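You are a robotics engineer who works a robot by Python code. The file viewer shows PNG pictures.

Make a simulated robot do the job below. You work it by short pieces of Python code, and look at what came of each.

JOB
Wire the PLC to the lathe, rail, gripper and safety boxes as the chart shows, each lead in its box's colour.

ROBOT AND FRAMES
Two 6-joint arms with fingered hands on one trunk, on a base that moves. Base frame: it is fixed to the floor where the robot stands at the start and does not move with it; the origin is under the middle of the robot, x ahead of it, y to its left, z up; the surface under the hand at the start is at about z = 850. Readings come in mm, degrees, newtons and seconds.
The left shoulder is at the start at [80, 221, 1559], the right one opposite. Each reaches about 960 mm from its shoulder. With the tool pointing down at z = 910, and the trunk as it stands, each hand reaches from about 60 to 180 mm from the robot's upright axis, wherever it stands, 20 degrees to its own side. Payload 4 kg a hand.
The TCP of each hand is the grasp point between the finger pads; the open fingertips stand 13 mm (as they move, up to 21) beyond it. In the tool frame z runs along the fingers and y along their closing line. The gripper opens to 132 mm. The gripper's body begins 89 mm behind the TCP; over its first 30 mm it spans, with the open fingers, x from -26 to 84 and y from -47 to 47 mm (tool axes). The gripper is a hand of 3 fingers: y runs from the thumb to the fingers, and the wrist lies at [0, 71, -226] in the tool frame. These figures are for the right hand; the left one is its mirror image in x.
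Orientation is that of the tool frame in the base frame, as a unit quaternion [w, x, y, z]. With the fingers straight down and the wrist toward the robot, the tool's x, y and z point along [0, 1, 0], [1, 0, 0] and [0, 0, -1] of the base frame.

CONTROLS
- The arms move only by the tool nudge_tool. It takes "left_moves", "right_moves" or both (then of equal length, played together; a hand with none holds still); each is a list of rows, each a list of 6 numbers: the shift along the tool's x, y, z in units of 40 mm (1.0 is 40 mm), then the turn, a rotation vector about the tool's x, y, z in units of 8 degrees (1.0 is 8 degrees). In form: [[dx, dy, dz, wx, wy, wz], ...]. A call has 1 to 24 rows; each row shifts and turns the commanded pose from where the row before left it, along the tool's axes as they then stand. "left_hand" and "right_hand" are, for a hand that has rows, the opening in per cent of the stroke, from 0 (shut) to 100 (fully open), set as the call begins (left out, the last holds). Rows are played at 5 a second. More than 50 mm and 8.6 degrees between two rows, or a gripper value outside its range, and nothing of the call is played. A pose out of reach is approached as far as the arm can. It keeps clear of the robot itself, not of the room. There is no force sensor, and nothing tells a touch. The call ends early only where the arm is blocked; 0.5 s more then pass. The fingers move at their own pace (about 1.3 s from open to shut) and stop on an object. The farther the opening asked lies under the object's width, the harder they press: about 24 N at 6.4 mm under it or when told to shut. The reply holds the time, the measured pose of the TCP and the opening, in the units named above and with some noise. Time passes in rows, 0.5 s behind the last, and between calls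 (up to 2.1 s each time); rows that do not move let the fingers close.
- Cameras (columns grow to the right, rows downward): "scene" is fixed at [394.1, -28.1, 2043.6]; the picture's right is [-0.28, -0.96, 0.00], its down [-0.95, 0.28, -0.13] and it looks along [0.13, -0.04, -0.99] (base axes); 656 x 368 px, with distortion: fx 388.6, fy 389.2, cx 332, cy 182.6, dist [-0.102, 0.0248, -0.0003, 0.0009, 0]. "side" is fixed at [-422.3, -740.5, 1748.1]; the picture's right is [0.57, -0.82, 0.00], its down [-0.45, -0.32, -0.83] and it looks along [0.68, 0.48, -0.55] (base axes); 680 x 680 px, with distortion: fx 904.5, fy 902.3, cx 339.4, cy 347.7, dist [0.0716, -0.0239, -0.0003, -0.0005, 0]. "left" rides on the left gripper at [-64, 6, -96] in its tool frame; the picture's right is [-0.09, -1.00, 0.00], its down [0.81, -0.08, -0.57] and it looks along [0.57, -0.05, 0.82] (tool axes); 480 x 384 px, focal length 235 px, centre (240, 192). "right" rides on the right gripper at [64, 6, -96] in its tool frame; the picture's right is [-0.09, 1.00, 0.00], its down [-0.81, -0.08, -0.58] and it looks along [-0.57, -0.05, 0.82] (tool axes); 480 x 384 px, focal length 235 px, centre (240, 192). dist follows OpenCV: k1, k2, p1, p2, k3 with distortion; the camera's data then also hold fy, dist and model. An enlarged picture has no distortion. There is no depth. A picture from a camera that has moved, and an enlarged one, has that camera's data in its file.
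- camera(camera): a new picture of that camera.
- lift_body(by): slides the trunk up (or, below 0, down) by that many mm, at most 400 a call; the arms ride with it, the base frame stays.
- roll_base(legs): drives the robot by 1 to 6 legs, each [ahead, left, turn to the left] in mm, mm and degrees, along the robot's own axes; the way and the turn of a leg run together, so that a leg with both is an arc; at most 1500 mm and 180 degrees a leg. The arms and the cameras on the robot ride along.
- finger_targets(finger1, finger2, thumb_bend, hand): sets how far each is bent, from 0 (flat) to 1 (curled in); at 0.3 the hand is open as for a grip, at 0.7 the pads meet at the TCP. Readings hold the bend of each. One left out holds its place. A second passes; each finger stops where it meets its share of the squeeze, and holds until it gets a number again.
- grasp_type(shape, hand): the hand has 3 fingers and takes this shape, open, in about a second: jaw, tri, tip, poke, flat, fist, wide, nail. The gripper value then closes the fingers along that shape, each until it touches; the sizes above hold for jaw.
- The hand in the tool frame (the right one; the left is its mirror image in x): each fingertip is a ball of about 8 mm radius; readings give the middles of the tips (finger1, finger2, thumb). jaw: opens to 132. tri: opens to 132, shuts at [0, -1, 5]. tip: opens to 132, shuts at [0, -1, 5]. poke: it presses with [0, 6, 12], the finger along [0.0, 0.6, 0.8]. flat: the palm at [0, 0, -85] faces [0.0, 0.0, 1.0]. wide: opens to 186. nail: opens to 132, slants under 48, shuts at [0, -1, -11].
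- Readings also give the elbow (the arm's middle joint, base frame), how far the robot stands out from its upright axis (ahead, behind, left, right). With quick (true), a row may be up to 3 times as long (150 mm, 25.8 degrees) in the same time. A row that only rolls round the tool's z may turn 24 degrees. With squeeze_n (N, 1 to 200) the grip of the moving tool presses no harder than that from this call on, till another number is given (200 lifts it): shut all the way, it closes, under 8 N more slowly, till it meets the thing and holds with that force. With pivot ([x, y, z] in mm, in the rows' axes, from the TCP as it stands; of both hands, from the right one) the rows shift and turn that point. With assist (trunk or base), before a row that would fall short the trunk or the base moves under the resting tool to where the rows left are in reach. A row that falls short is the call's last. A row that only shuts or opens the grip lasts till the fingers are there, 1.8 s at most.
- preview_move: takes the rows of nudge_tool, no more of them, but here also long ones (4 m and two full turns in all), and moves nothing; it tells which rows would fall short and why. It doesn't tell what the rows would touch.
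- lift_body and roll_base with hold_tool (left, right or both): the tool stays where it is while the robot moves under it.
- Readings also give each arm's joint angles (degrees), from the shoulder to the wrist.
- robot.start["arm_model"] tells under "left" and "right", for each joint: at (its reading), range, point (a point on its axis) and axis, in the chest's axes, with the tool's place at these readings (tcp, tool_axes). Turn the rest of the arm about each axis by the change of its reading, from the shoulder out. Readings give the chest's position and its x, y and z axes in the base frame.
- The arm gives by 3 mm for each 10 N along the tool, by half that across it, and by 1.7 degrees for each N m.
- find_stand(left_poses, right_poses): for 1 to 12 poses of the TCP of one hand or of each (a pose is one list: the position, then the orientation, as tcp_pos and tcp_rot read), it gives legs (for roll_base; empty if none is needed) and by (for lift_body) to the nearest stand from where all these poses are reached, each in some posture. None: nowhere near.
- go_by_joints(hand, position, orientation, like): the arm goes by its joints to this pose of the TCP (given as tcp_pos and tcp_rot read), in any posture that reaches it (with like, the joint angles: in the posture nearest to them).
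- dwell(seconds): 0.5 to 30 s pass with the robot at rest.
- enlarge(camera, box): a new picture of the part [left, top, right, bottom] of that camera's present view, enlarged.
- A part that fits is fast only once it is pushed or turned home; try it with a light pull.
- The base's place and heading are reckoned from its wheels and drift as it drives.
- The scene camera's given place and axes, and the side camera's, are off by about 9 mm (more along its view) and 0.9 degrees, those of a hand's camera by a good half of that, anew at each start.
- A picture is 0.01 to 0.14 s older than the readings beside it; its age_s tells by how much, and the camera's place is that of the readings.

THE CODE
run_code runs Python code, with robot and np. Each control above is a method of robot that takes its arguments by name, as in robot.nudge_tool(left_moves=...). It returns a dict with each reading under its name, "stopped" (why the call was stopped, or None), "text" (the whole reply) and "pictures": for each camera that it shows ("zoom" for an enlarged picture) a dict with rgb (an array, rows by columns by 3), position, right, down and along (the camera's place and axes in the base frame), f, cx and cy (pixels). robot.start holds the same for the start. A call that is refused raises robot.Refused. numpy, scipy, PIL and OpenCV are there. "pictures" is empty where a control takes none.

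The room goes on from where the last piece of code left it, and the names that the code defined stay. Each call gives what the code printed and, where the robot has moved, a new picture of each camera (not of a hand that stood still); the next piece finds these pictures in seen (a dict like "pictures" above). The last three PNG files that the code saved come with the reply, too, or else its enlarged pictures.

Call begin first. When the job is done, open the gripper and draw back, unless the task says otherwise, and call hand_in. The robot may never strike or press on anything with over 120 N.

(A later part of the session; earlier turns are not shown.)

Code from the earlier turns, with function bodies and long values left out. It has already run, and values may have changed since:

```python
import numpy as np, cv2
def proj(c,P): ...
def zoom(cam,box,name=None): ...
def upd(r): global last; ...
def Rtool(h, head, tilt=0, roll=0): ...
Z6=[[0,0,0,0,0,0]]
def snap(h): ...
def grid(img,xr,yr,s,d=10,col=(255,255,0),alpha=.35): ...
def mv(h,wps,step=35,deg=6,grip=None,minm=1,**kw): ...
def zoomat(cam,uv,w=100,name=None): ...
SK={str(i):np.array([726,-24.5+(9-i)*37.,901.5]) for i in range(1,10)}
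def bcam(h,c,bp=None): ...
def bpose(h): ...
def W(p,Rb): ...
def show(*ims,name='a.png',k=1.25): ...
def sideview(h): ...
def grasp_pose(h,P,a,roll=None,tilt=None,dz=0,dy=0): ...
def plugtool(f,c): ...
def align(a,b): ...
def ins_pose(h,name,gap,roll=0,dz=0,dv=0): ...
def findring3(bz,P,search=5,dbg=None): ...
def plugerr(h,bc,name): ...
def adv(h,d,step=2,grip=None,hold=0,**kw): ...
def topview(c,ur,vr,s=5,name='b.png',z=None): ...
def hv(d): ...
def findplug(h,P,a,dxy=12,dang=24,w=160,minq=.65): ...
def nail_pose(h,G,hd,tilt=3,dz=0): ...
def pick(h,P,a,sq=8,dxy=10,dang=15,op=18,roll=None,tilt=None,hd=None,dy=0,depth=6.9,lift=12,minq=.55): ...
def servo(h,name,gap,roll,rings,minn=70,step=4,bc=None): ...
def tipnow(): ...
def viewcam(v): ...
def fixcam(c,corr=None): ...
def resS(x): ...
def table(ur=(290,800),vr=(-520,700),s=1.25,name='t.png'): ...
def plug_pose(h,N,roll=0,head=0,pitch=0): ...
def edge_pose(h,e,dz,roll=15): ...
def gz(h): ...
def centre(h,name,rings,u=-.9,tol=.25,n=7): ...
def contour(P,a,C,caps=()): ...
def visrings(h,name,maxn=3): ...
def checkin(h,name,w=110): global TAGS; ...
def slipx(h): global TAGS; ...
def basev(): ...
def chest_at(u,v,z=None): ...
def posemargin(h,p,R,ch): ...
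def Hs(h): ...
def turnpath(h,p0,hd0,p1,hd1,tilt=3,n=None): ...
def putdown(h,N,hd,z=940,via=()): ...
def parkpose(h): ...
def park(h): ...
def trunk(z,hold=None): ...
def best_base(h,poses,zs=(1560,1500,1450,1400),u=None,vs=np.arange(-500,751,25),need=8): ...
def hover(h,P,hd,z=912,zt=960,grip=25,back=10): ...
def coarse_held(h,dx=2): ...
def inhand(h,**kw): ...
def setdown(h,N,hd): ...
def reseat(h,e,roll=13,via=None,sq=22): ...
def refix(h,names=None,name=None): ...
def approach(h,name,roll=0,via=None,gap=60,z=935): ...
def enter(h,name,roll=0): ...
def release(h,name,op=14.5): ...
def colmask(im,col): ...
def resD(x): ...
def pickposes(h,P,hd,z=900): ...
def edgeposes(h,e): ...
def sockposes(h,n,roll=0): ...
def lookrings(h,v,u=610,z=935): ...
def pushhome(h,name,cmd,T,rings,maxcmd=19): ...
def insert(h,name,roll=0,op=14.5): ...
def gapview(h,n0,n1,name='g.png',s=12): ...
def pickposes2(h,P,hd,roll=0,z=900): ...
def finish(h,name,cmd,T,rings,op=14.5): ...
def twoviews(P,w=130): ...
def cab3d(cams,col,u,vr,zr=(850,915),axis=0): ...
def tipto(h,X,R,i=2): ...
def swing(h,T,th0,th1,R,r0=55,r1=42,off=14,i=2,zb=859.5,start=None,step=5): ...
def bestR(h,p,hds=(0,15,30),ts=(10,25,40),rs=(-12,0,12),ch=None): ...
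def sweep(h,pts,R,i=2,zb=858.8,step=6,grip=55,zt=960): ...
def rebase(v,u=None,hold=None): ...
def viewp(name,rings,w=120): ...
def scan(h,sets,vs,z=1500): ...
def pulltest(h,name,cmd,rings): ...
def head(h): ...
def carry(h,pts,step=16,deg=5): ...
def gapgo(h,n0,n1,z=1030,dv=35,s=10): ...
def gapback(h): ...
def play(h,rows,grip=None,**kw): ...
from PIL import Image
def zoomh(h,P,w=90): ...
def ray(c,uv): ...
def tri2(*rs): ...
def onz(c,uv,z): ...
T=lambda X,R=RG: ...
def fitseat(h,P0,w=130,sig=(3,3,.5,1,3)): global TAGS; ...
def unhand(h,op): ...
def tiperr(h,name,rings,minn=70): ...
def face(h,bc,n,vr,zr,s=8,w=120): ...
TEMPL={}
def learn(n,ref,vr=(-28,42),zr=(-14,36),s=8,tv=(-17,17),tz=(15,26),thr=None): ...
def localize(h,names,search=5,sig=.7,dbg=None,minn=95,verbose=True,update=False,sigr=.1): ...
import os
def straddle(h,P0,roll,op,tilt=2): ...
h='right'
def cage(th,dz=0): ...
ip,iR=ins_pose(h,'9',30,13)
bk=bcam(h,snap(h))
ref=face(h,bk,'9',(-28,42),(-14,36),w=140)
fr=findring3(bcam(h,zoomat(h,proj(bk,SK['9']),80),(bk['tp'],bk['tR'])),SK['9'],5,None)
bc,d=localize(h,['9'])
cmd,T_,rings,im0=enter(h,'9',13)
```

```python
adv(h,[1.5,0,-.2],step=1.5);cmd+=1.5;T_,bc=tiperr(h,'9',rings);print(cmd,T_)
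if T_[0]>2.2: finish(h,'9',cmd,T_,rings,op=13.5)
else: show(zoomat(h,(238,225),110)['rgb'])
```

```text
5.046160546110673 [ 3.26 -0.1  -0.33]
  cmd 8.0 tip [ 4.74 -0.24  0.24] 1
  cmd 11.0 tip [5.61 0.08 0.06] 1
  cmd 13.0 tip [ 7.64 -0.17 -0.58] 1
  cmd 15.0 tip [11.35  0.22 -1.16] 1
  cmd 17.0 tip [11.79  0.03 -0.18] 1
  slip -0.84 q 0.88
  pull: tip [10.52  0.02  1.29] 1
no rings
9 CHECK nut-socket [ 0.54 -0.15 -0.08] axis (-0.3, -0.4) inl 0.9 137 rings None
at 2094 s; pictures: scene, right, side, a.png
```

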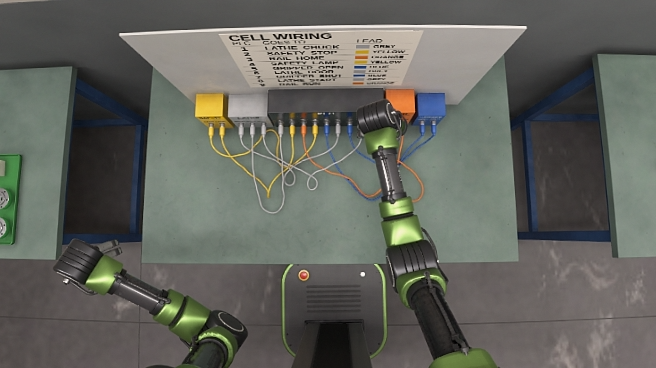

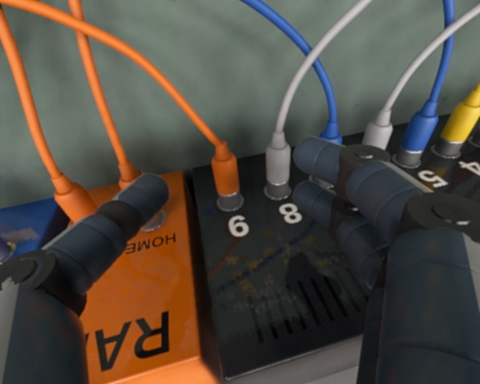

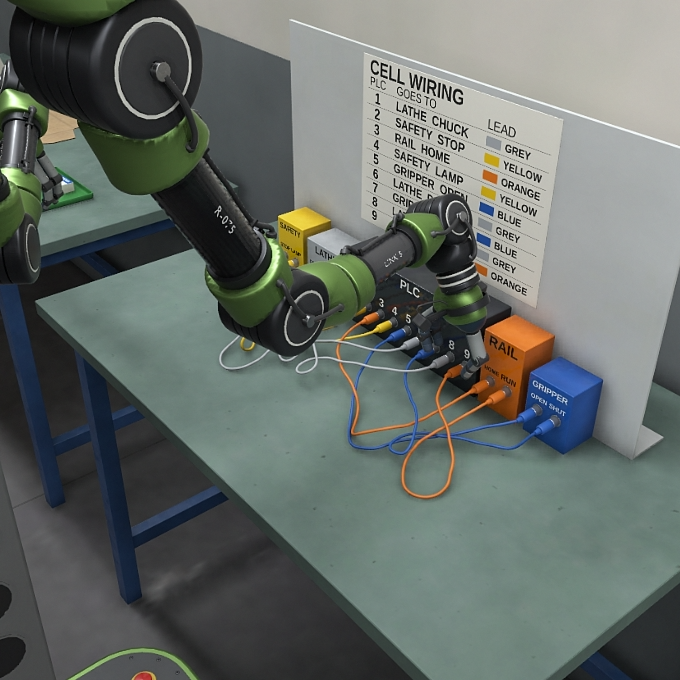

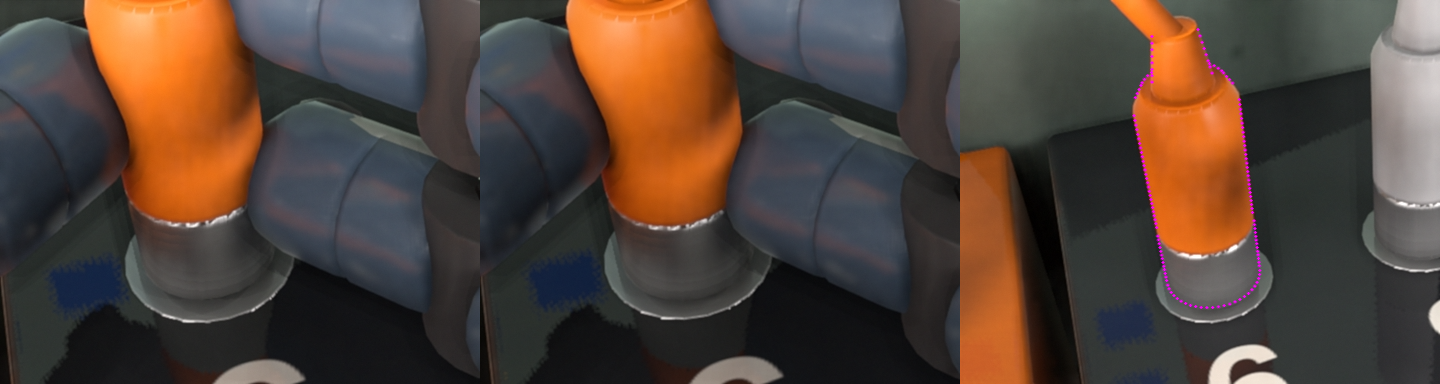

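```python
def gv(h,n0,n1,dv=35):
    gapgo(h,n0,n1,dv=dv);a=np.array(Image.open('g.png'));os.remove('g.png');return a
a=gv(h,'7','9');b=gv(h,'4','6')
Image.fromarray(np.hstack([b,a])).save('g1.png')
```

```text
at 2101 s; pictures: scene, right, side, g1.png
```

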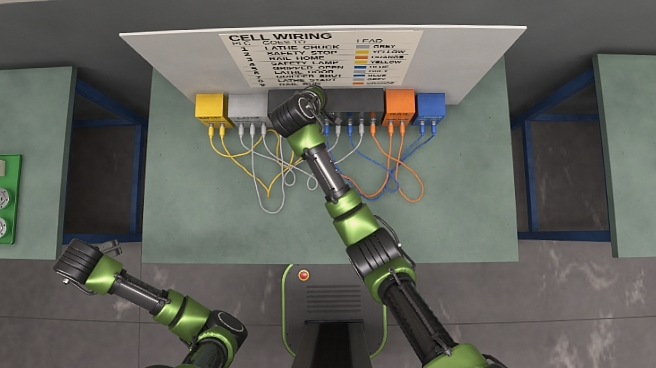

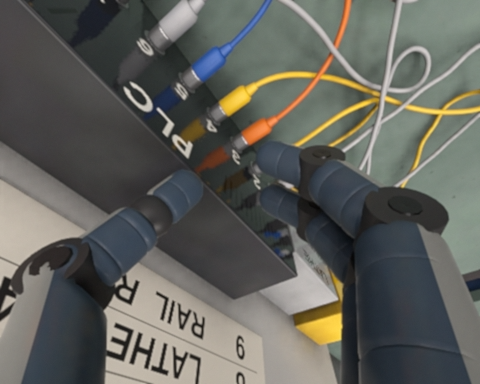

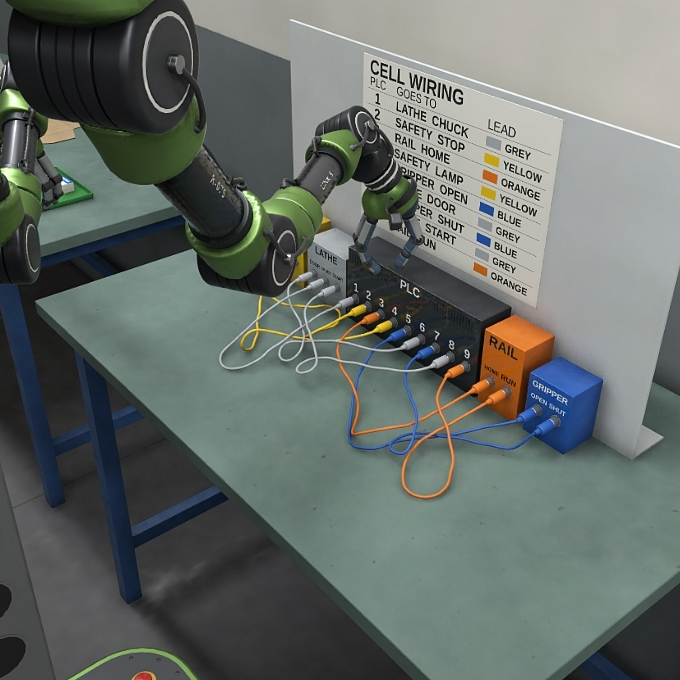

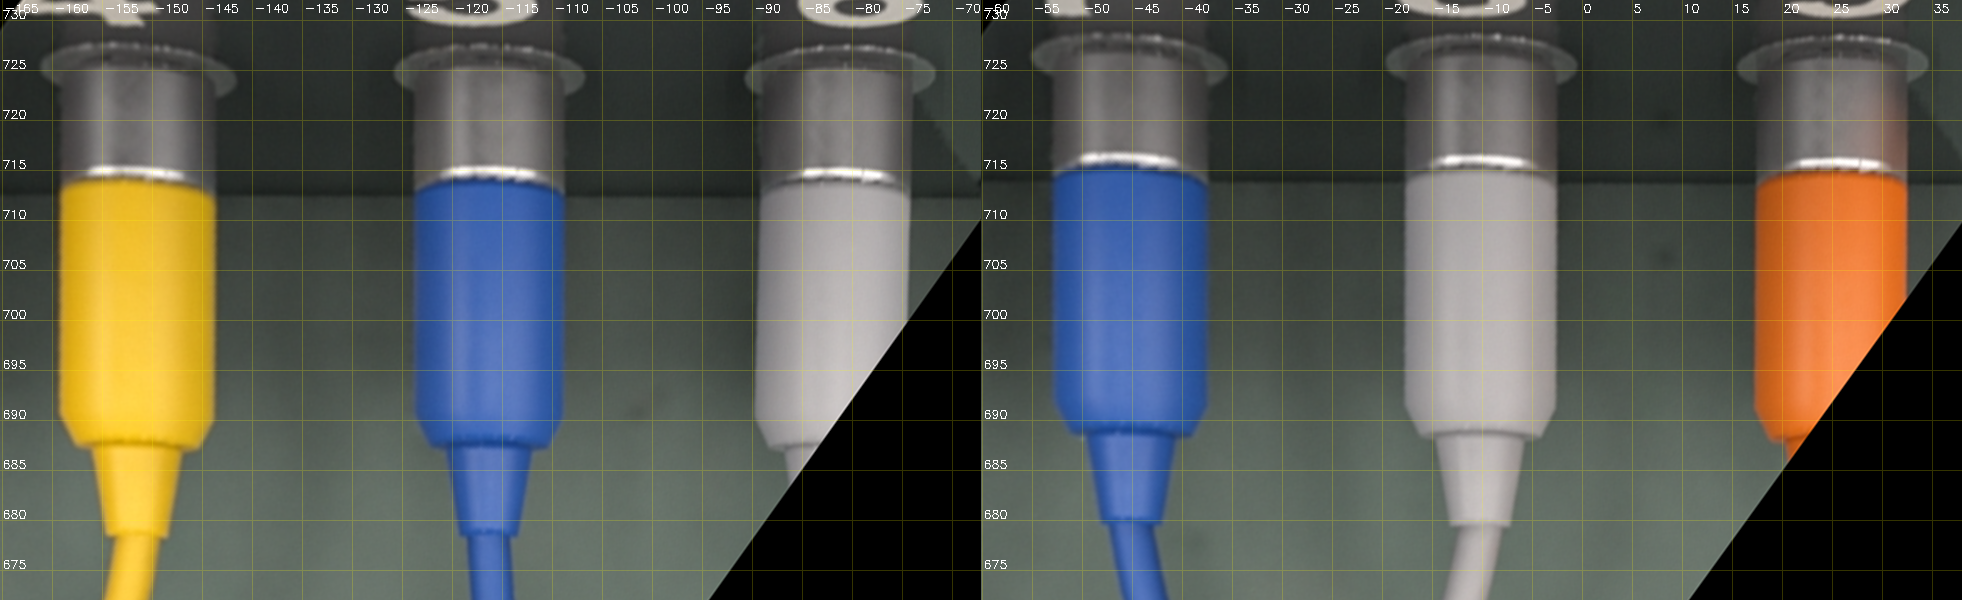

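```python
a=gv(h,'HOME','RUN',dv=25);b=gv(h,'OPEN','SHUT',dv=25)
Image.fromarray(np.hstack([a,b])).save('g1.png')
```

```text
at 2108 s; pictures: scene, right, side, g1.png
```

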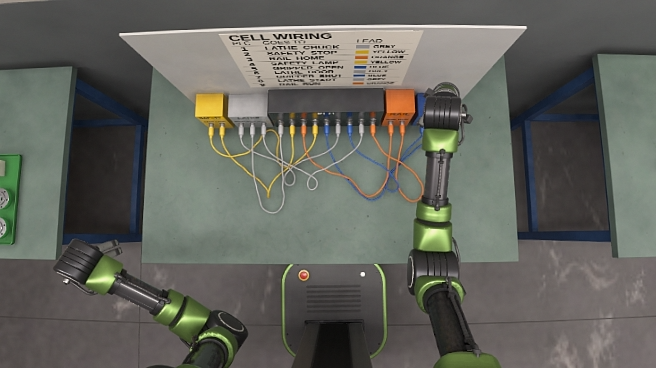

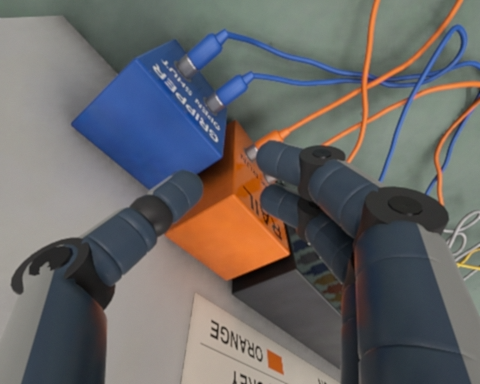

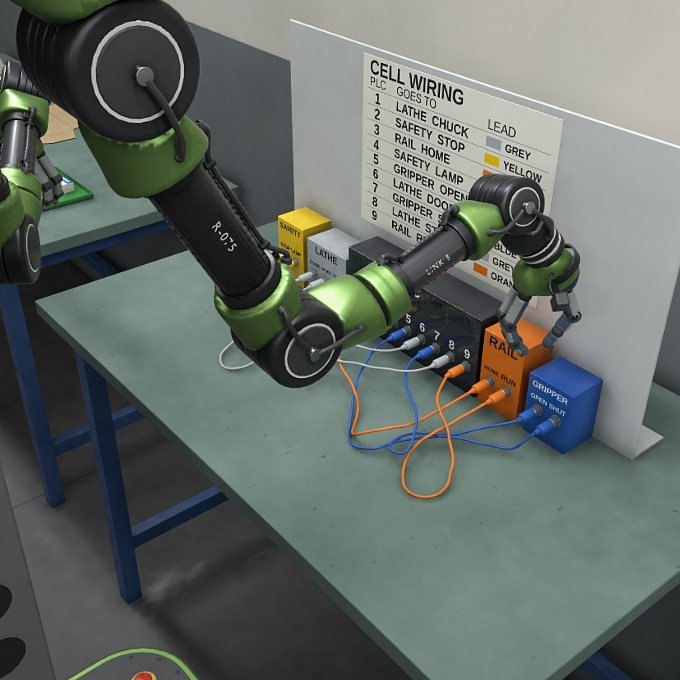

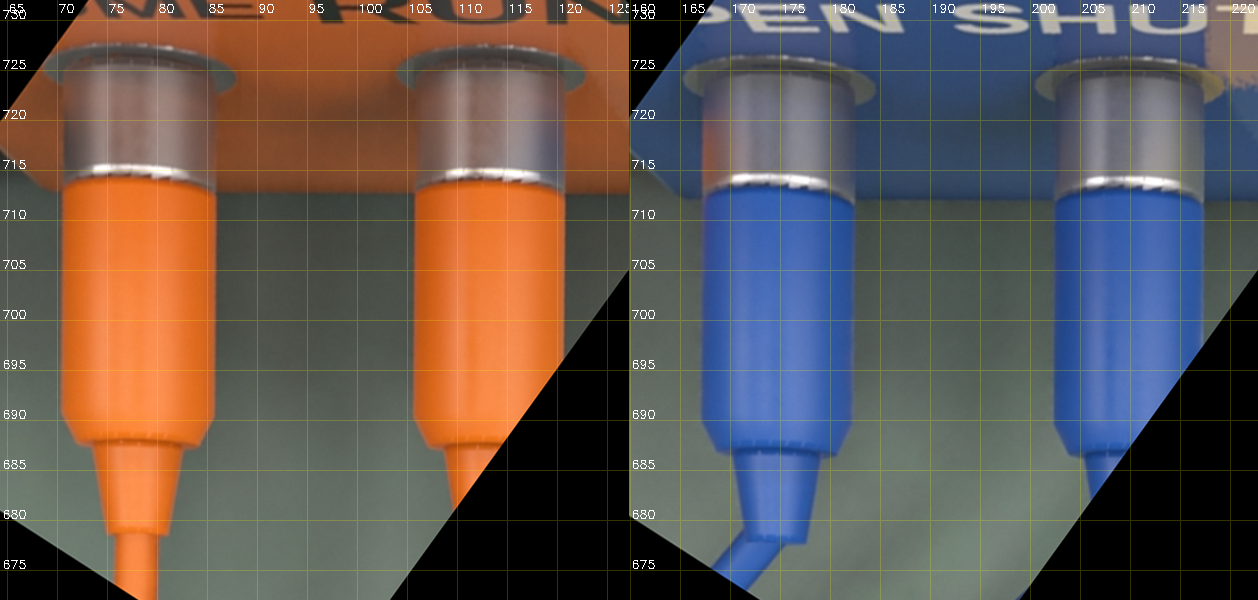

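```python
gapback(h);park(h);h='left'
p,R=bpose(h);mv(h,turnpath(h,p,head(h),[560,500,1035],-10),step=40,deg=7)
a=gv(h,'STOP','LAMP',dv=25);b=gv(h,'1','3')
Image.fromarray(np.hstack([a,b])).save('g1.png')
```

```text
at 2123 s; pictures: scene, right, left, side, g1.png
```

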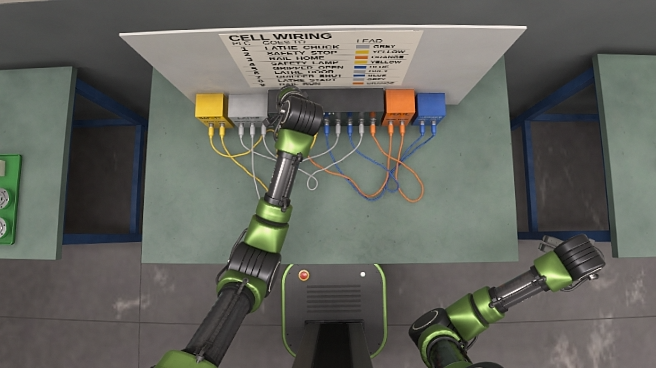

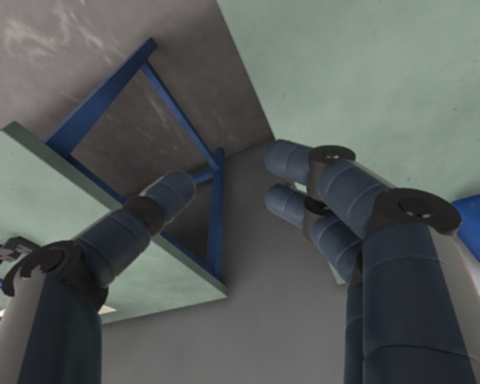

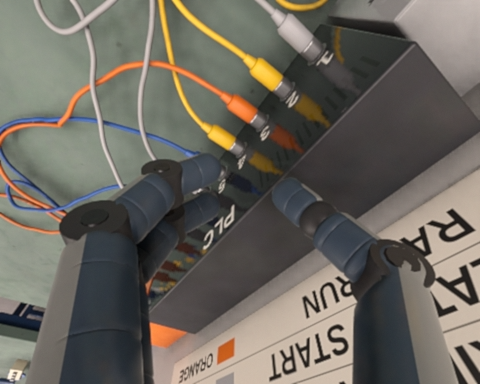

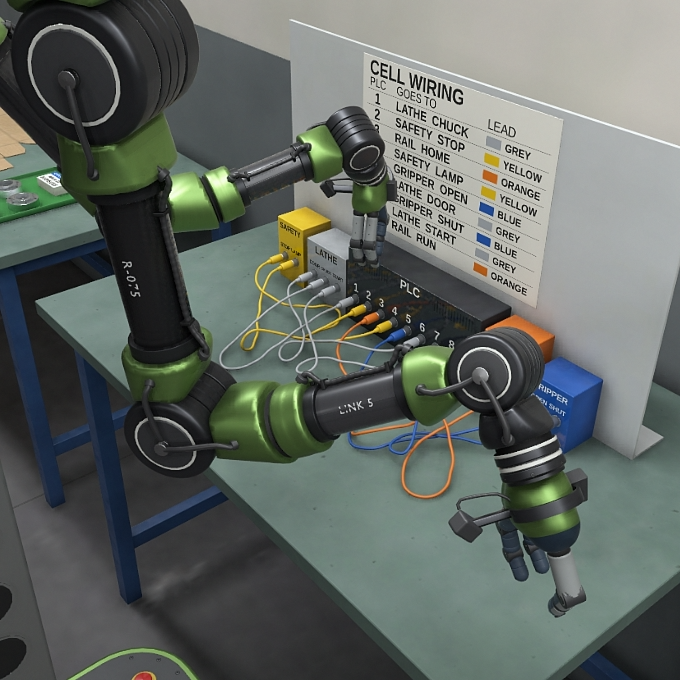

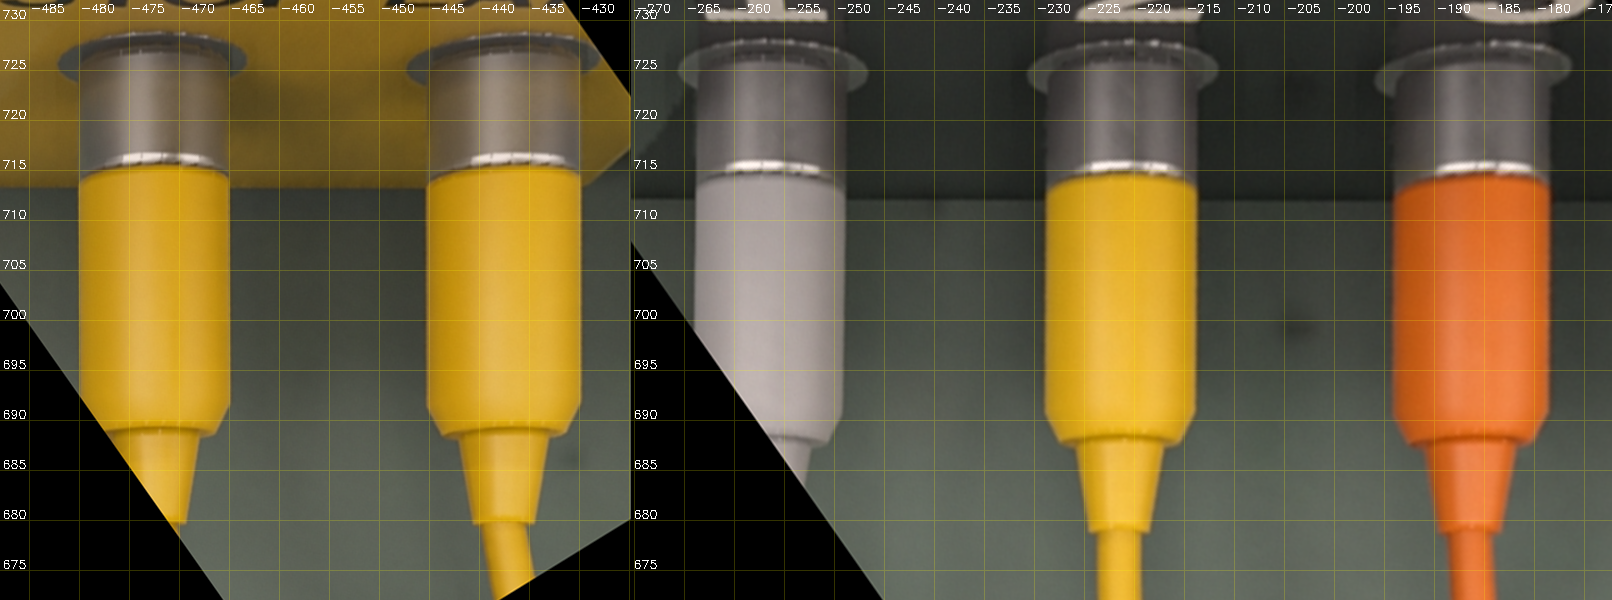

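```python
gapback(h);park(h)
upd(robot.nudge_tool(left_moves=Z6*7,right_moves=Z6*7,left_hand=100,right_hand=100))
rebase(110,u=-60);upd(robot.dwell(seconds=5))
table((430,790),(130,530),3.4,'t1.png');table((430,790),(-270,210),3.4,'t2.png')
z=zoom('scene',[215,25,430,95]);Image.fromarray(z['rgb']).resize((1312,int(1312*z['rgb'].shape[0]/z['rgb'].shape[1]))).save('c.png')
```

```text
base [ -56.39  109.94 1522.1 ] [-24.8, 122.9, -15.4] None
at 2139 s; pictures: scene, right, left, side, t1.png, t2.png, c.png
```

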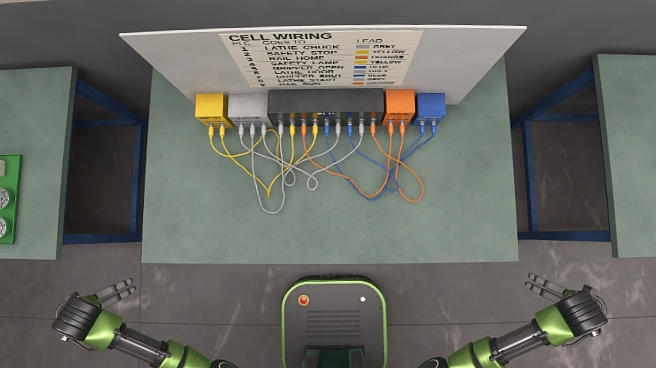

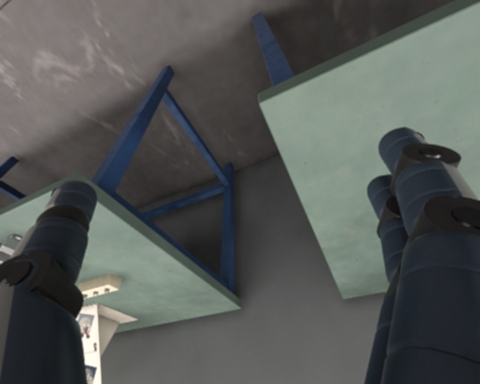

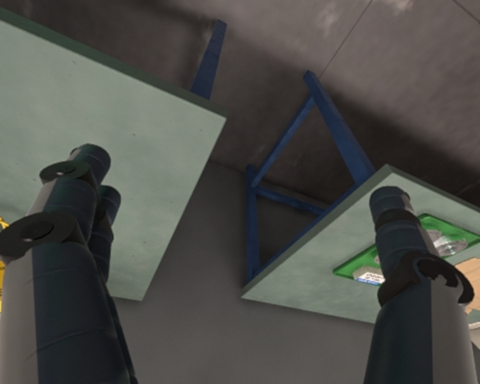

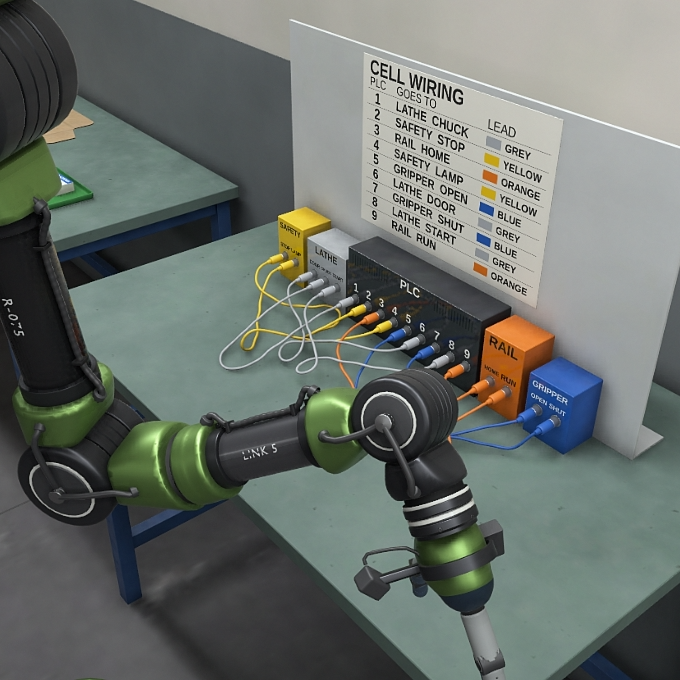

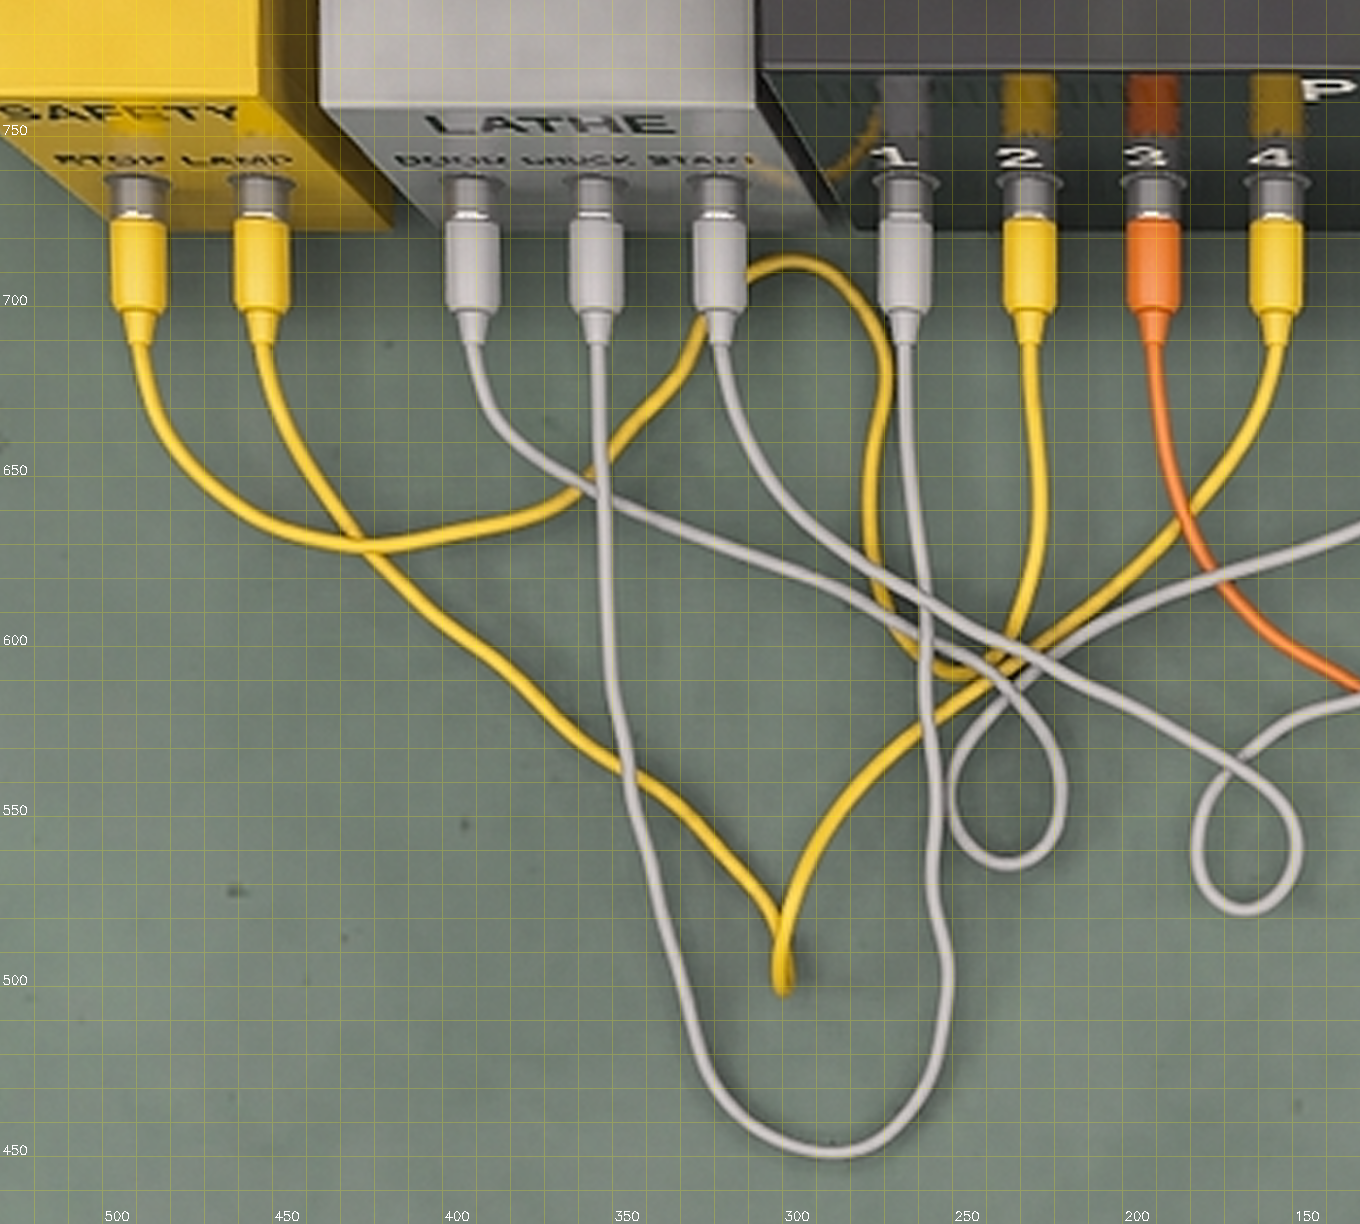

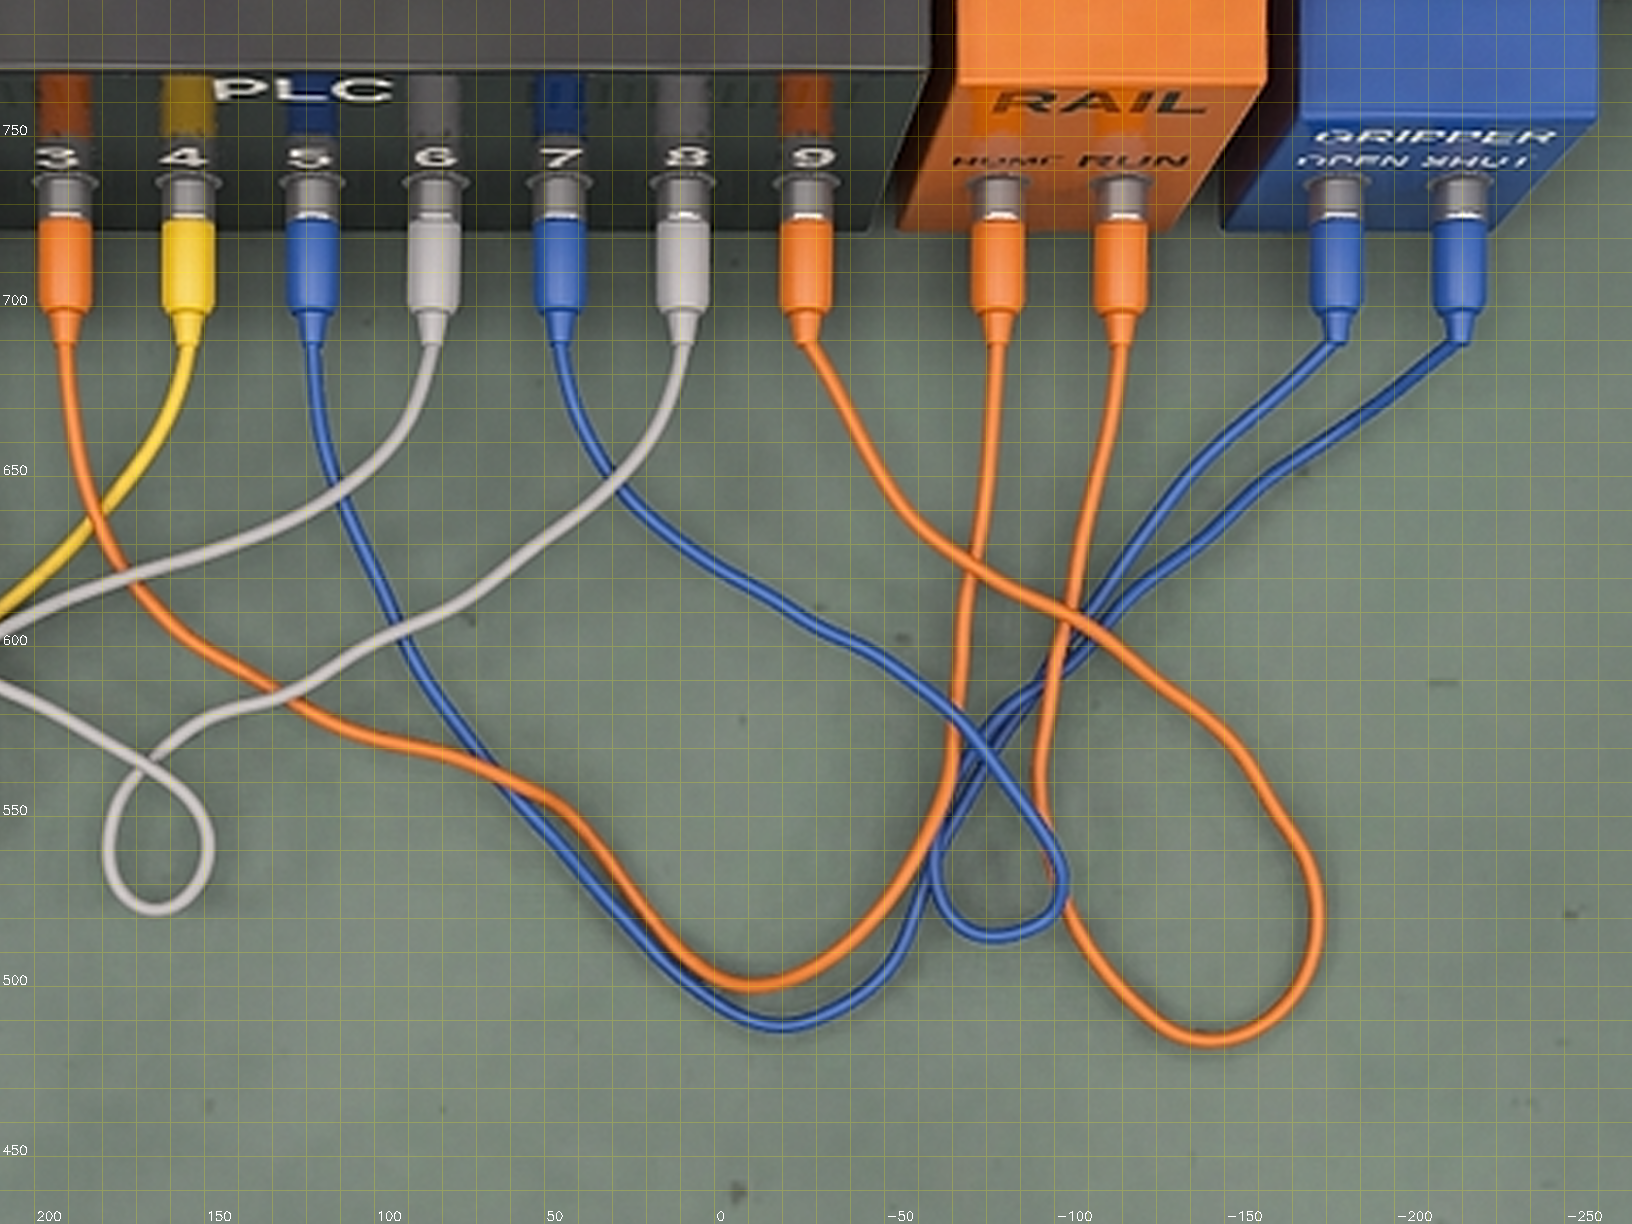

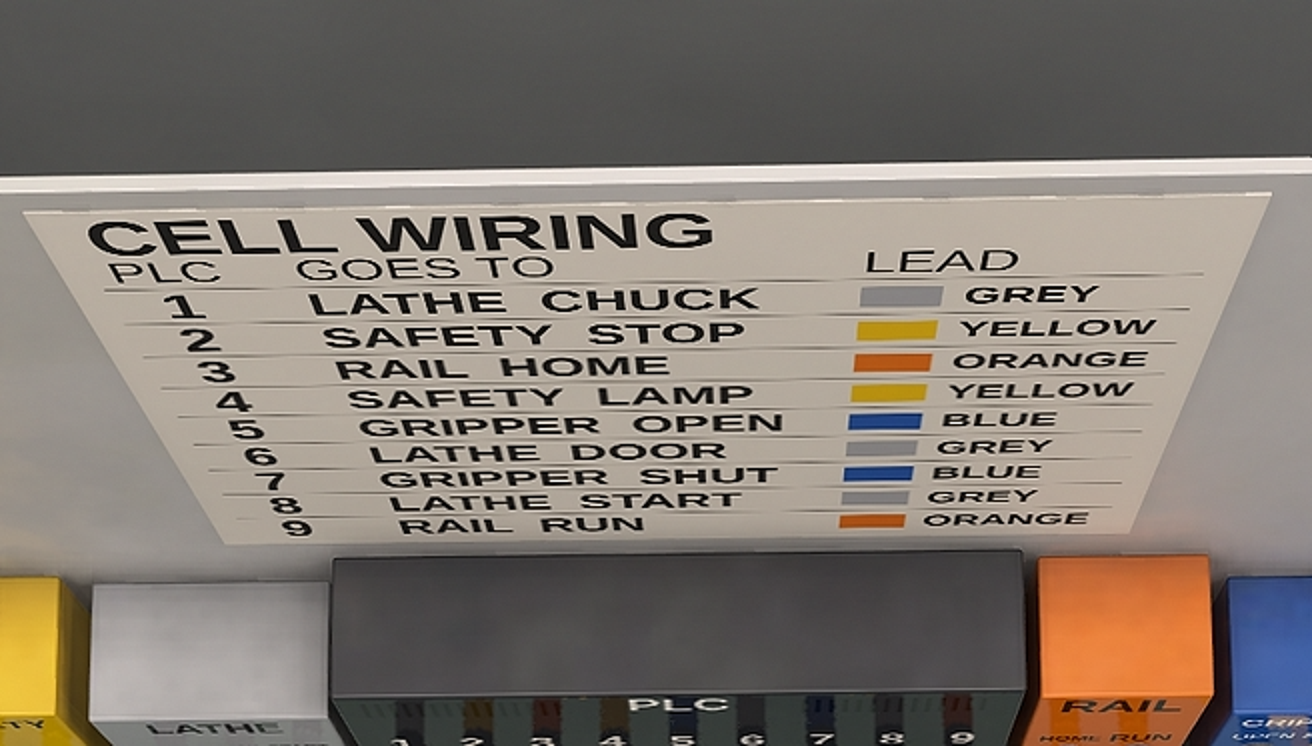

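```python
rebase(330,u=-60);upd(robot.dwell(seconds=1))
z=zoom('side',[335,330,575,480]);Image.fromarray(z['rgb']).resize((1440,int(1440*z['rgb'].shape[0]/z['rgb'].shape[1]))).save('c.png')
z=zoom('side',[370,395,490,475]);Image.fromarray(z['rgb']).resize((1200,int(1200*z['rgb'].shape[0]/z['rgb'].shape[1]))).save('d.png')
```

```text
base [ -60.31  329.08 1522.7 ] [32.6, 329.6, -15.4] None
at 2143 s; pictures: scene, right, left, side, c.png, d.png
```

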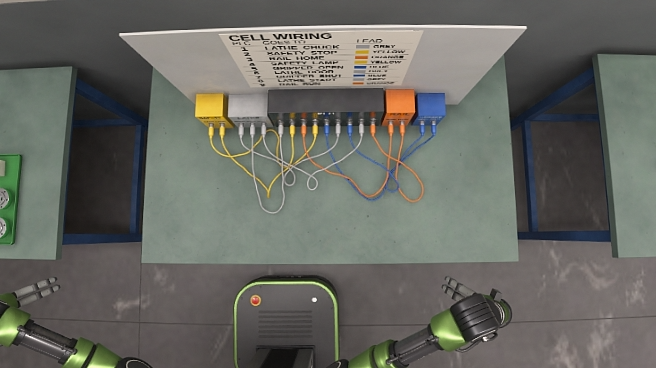

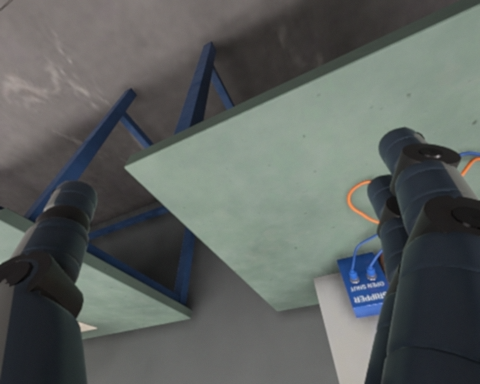

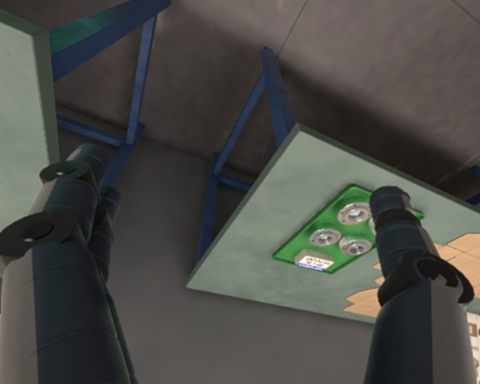

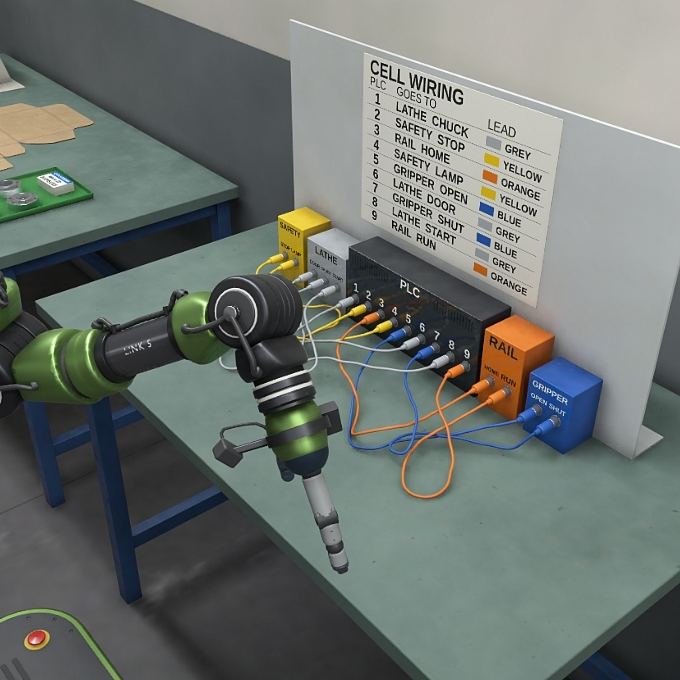

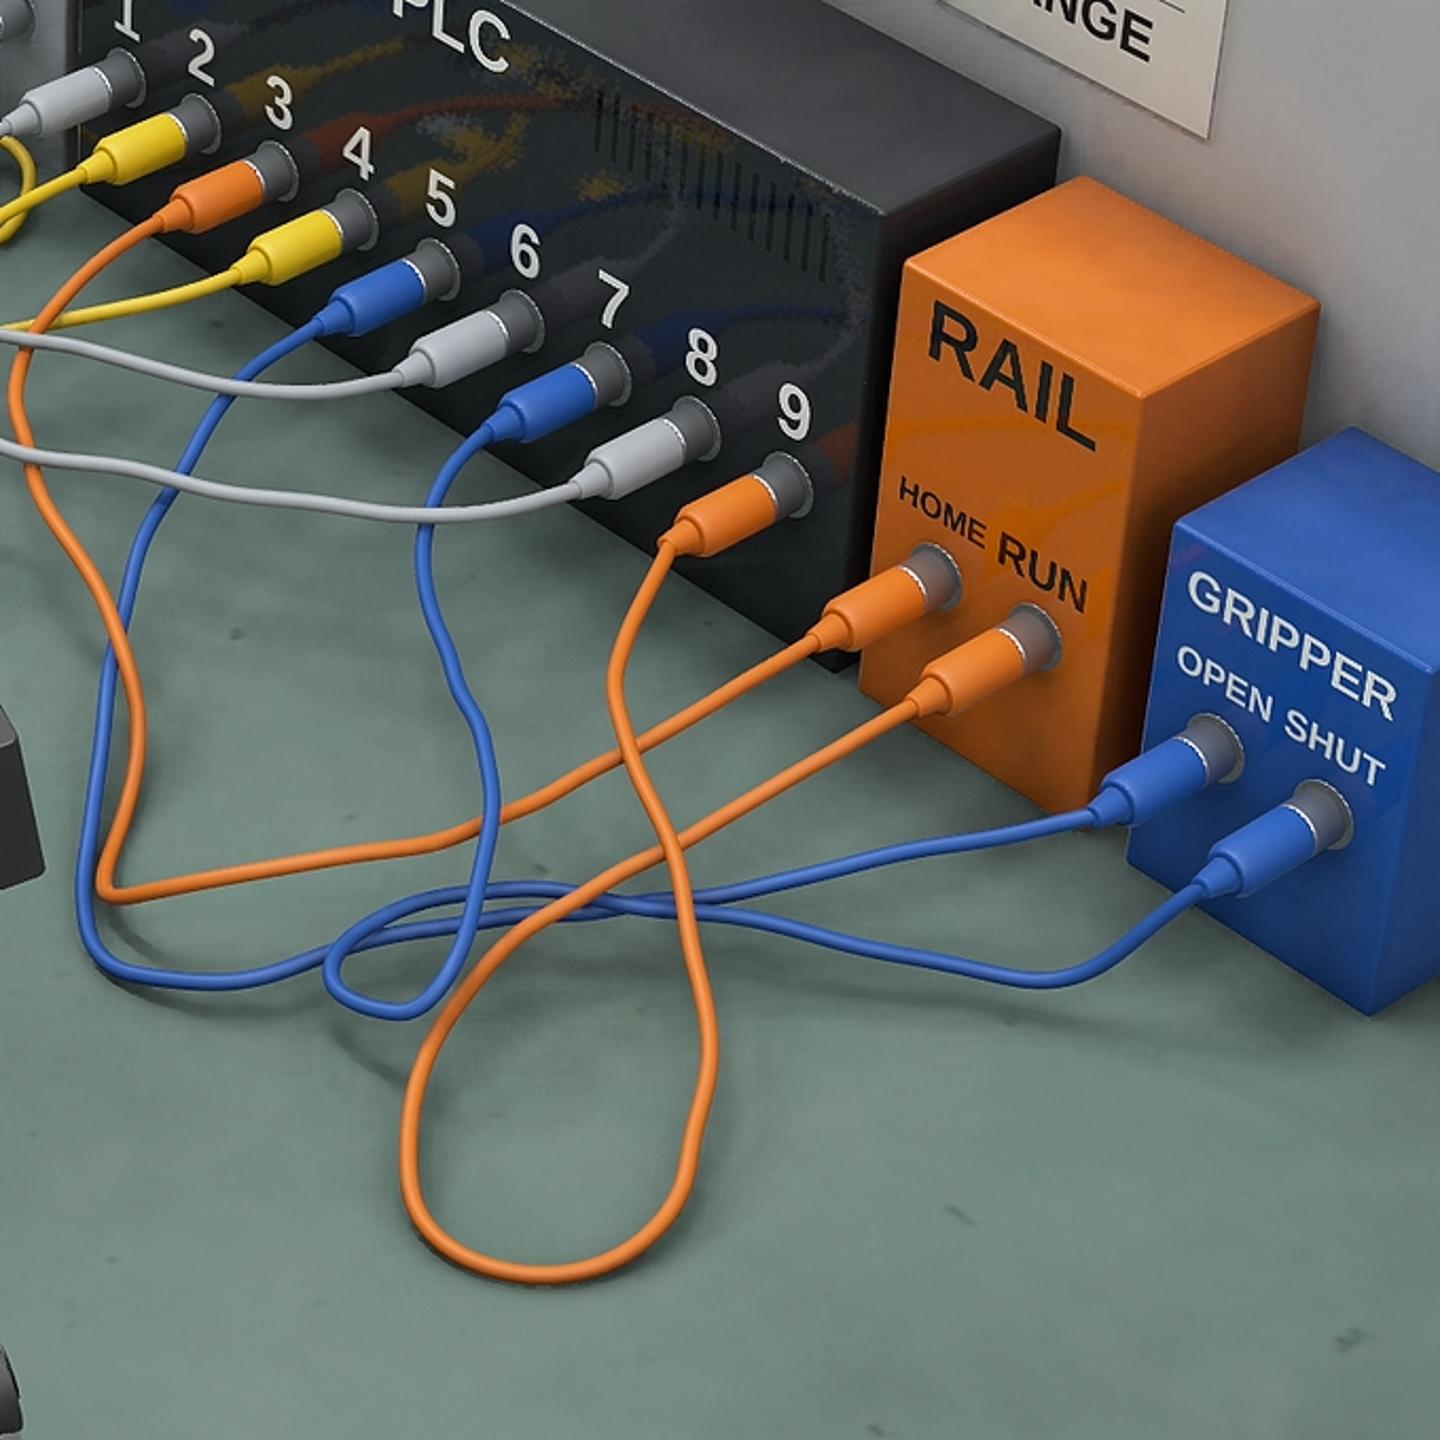

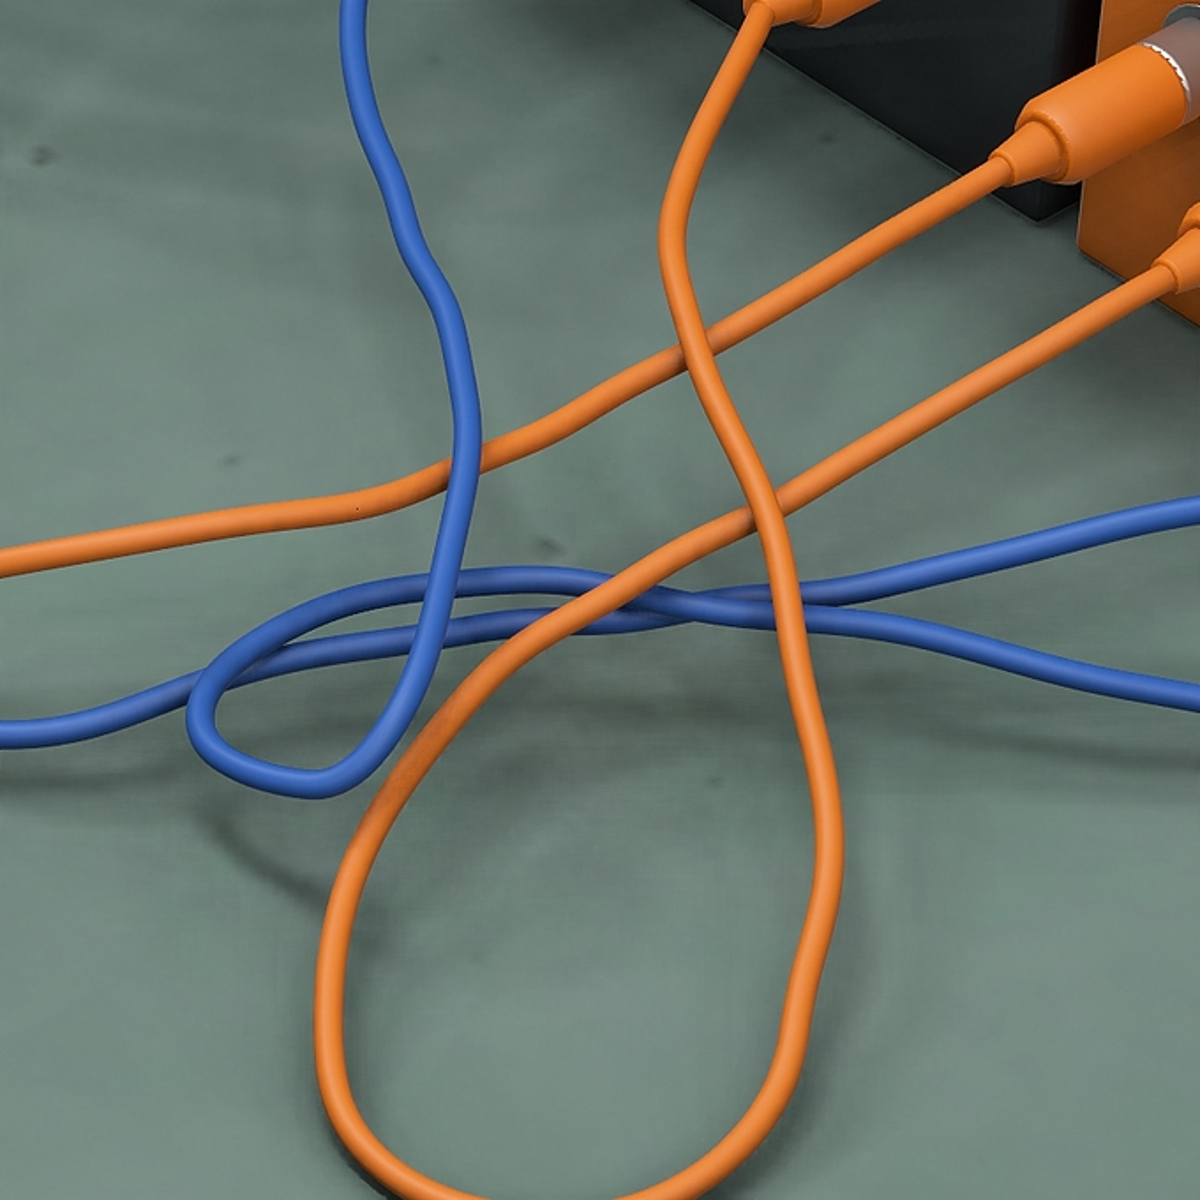

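Request:
hand_in()

```text
Handed in.
```

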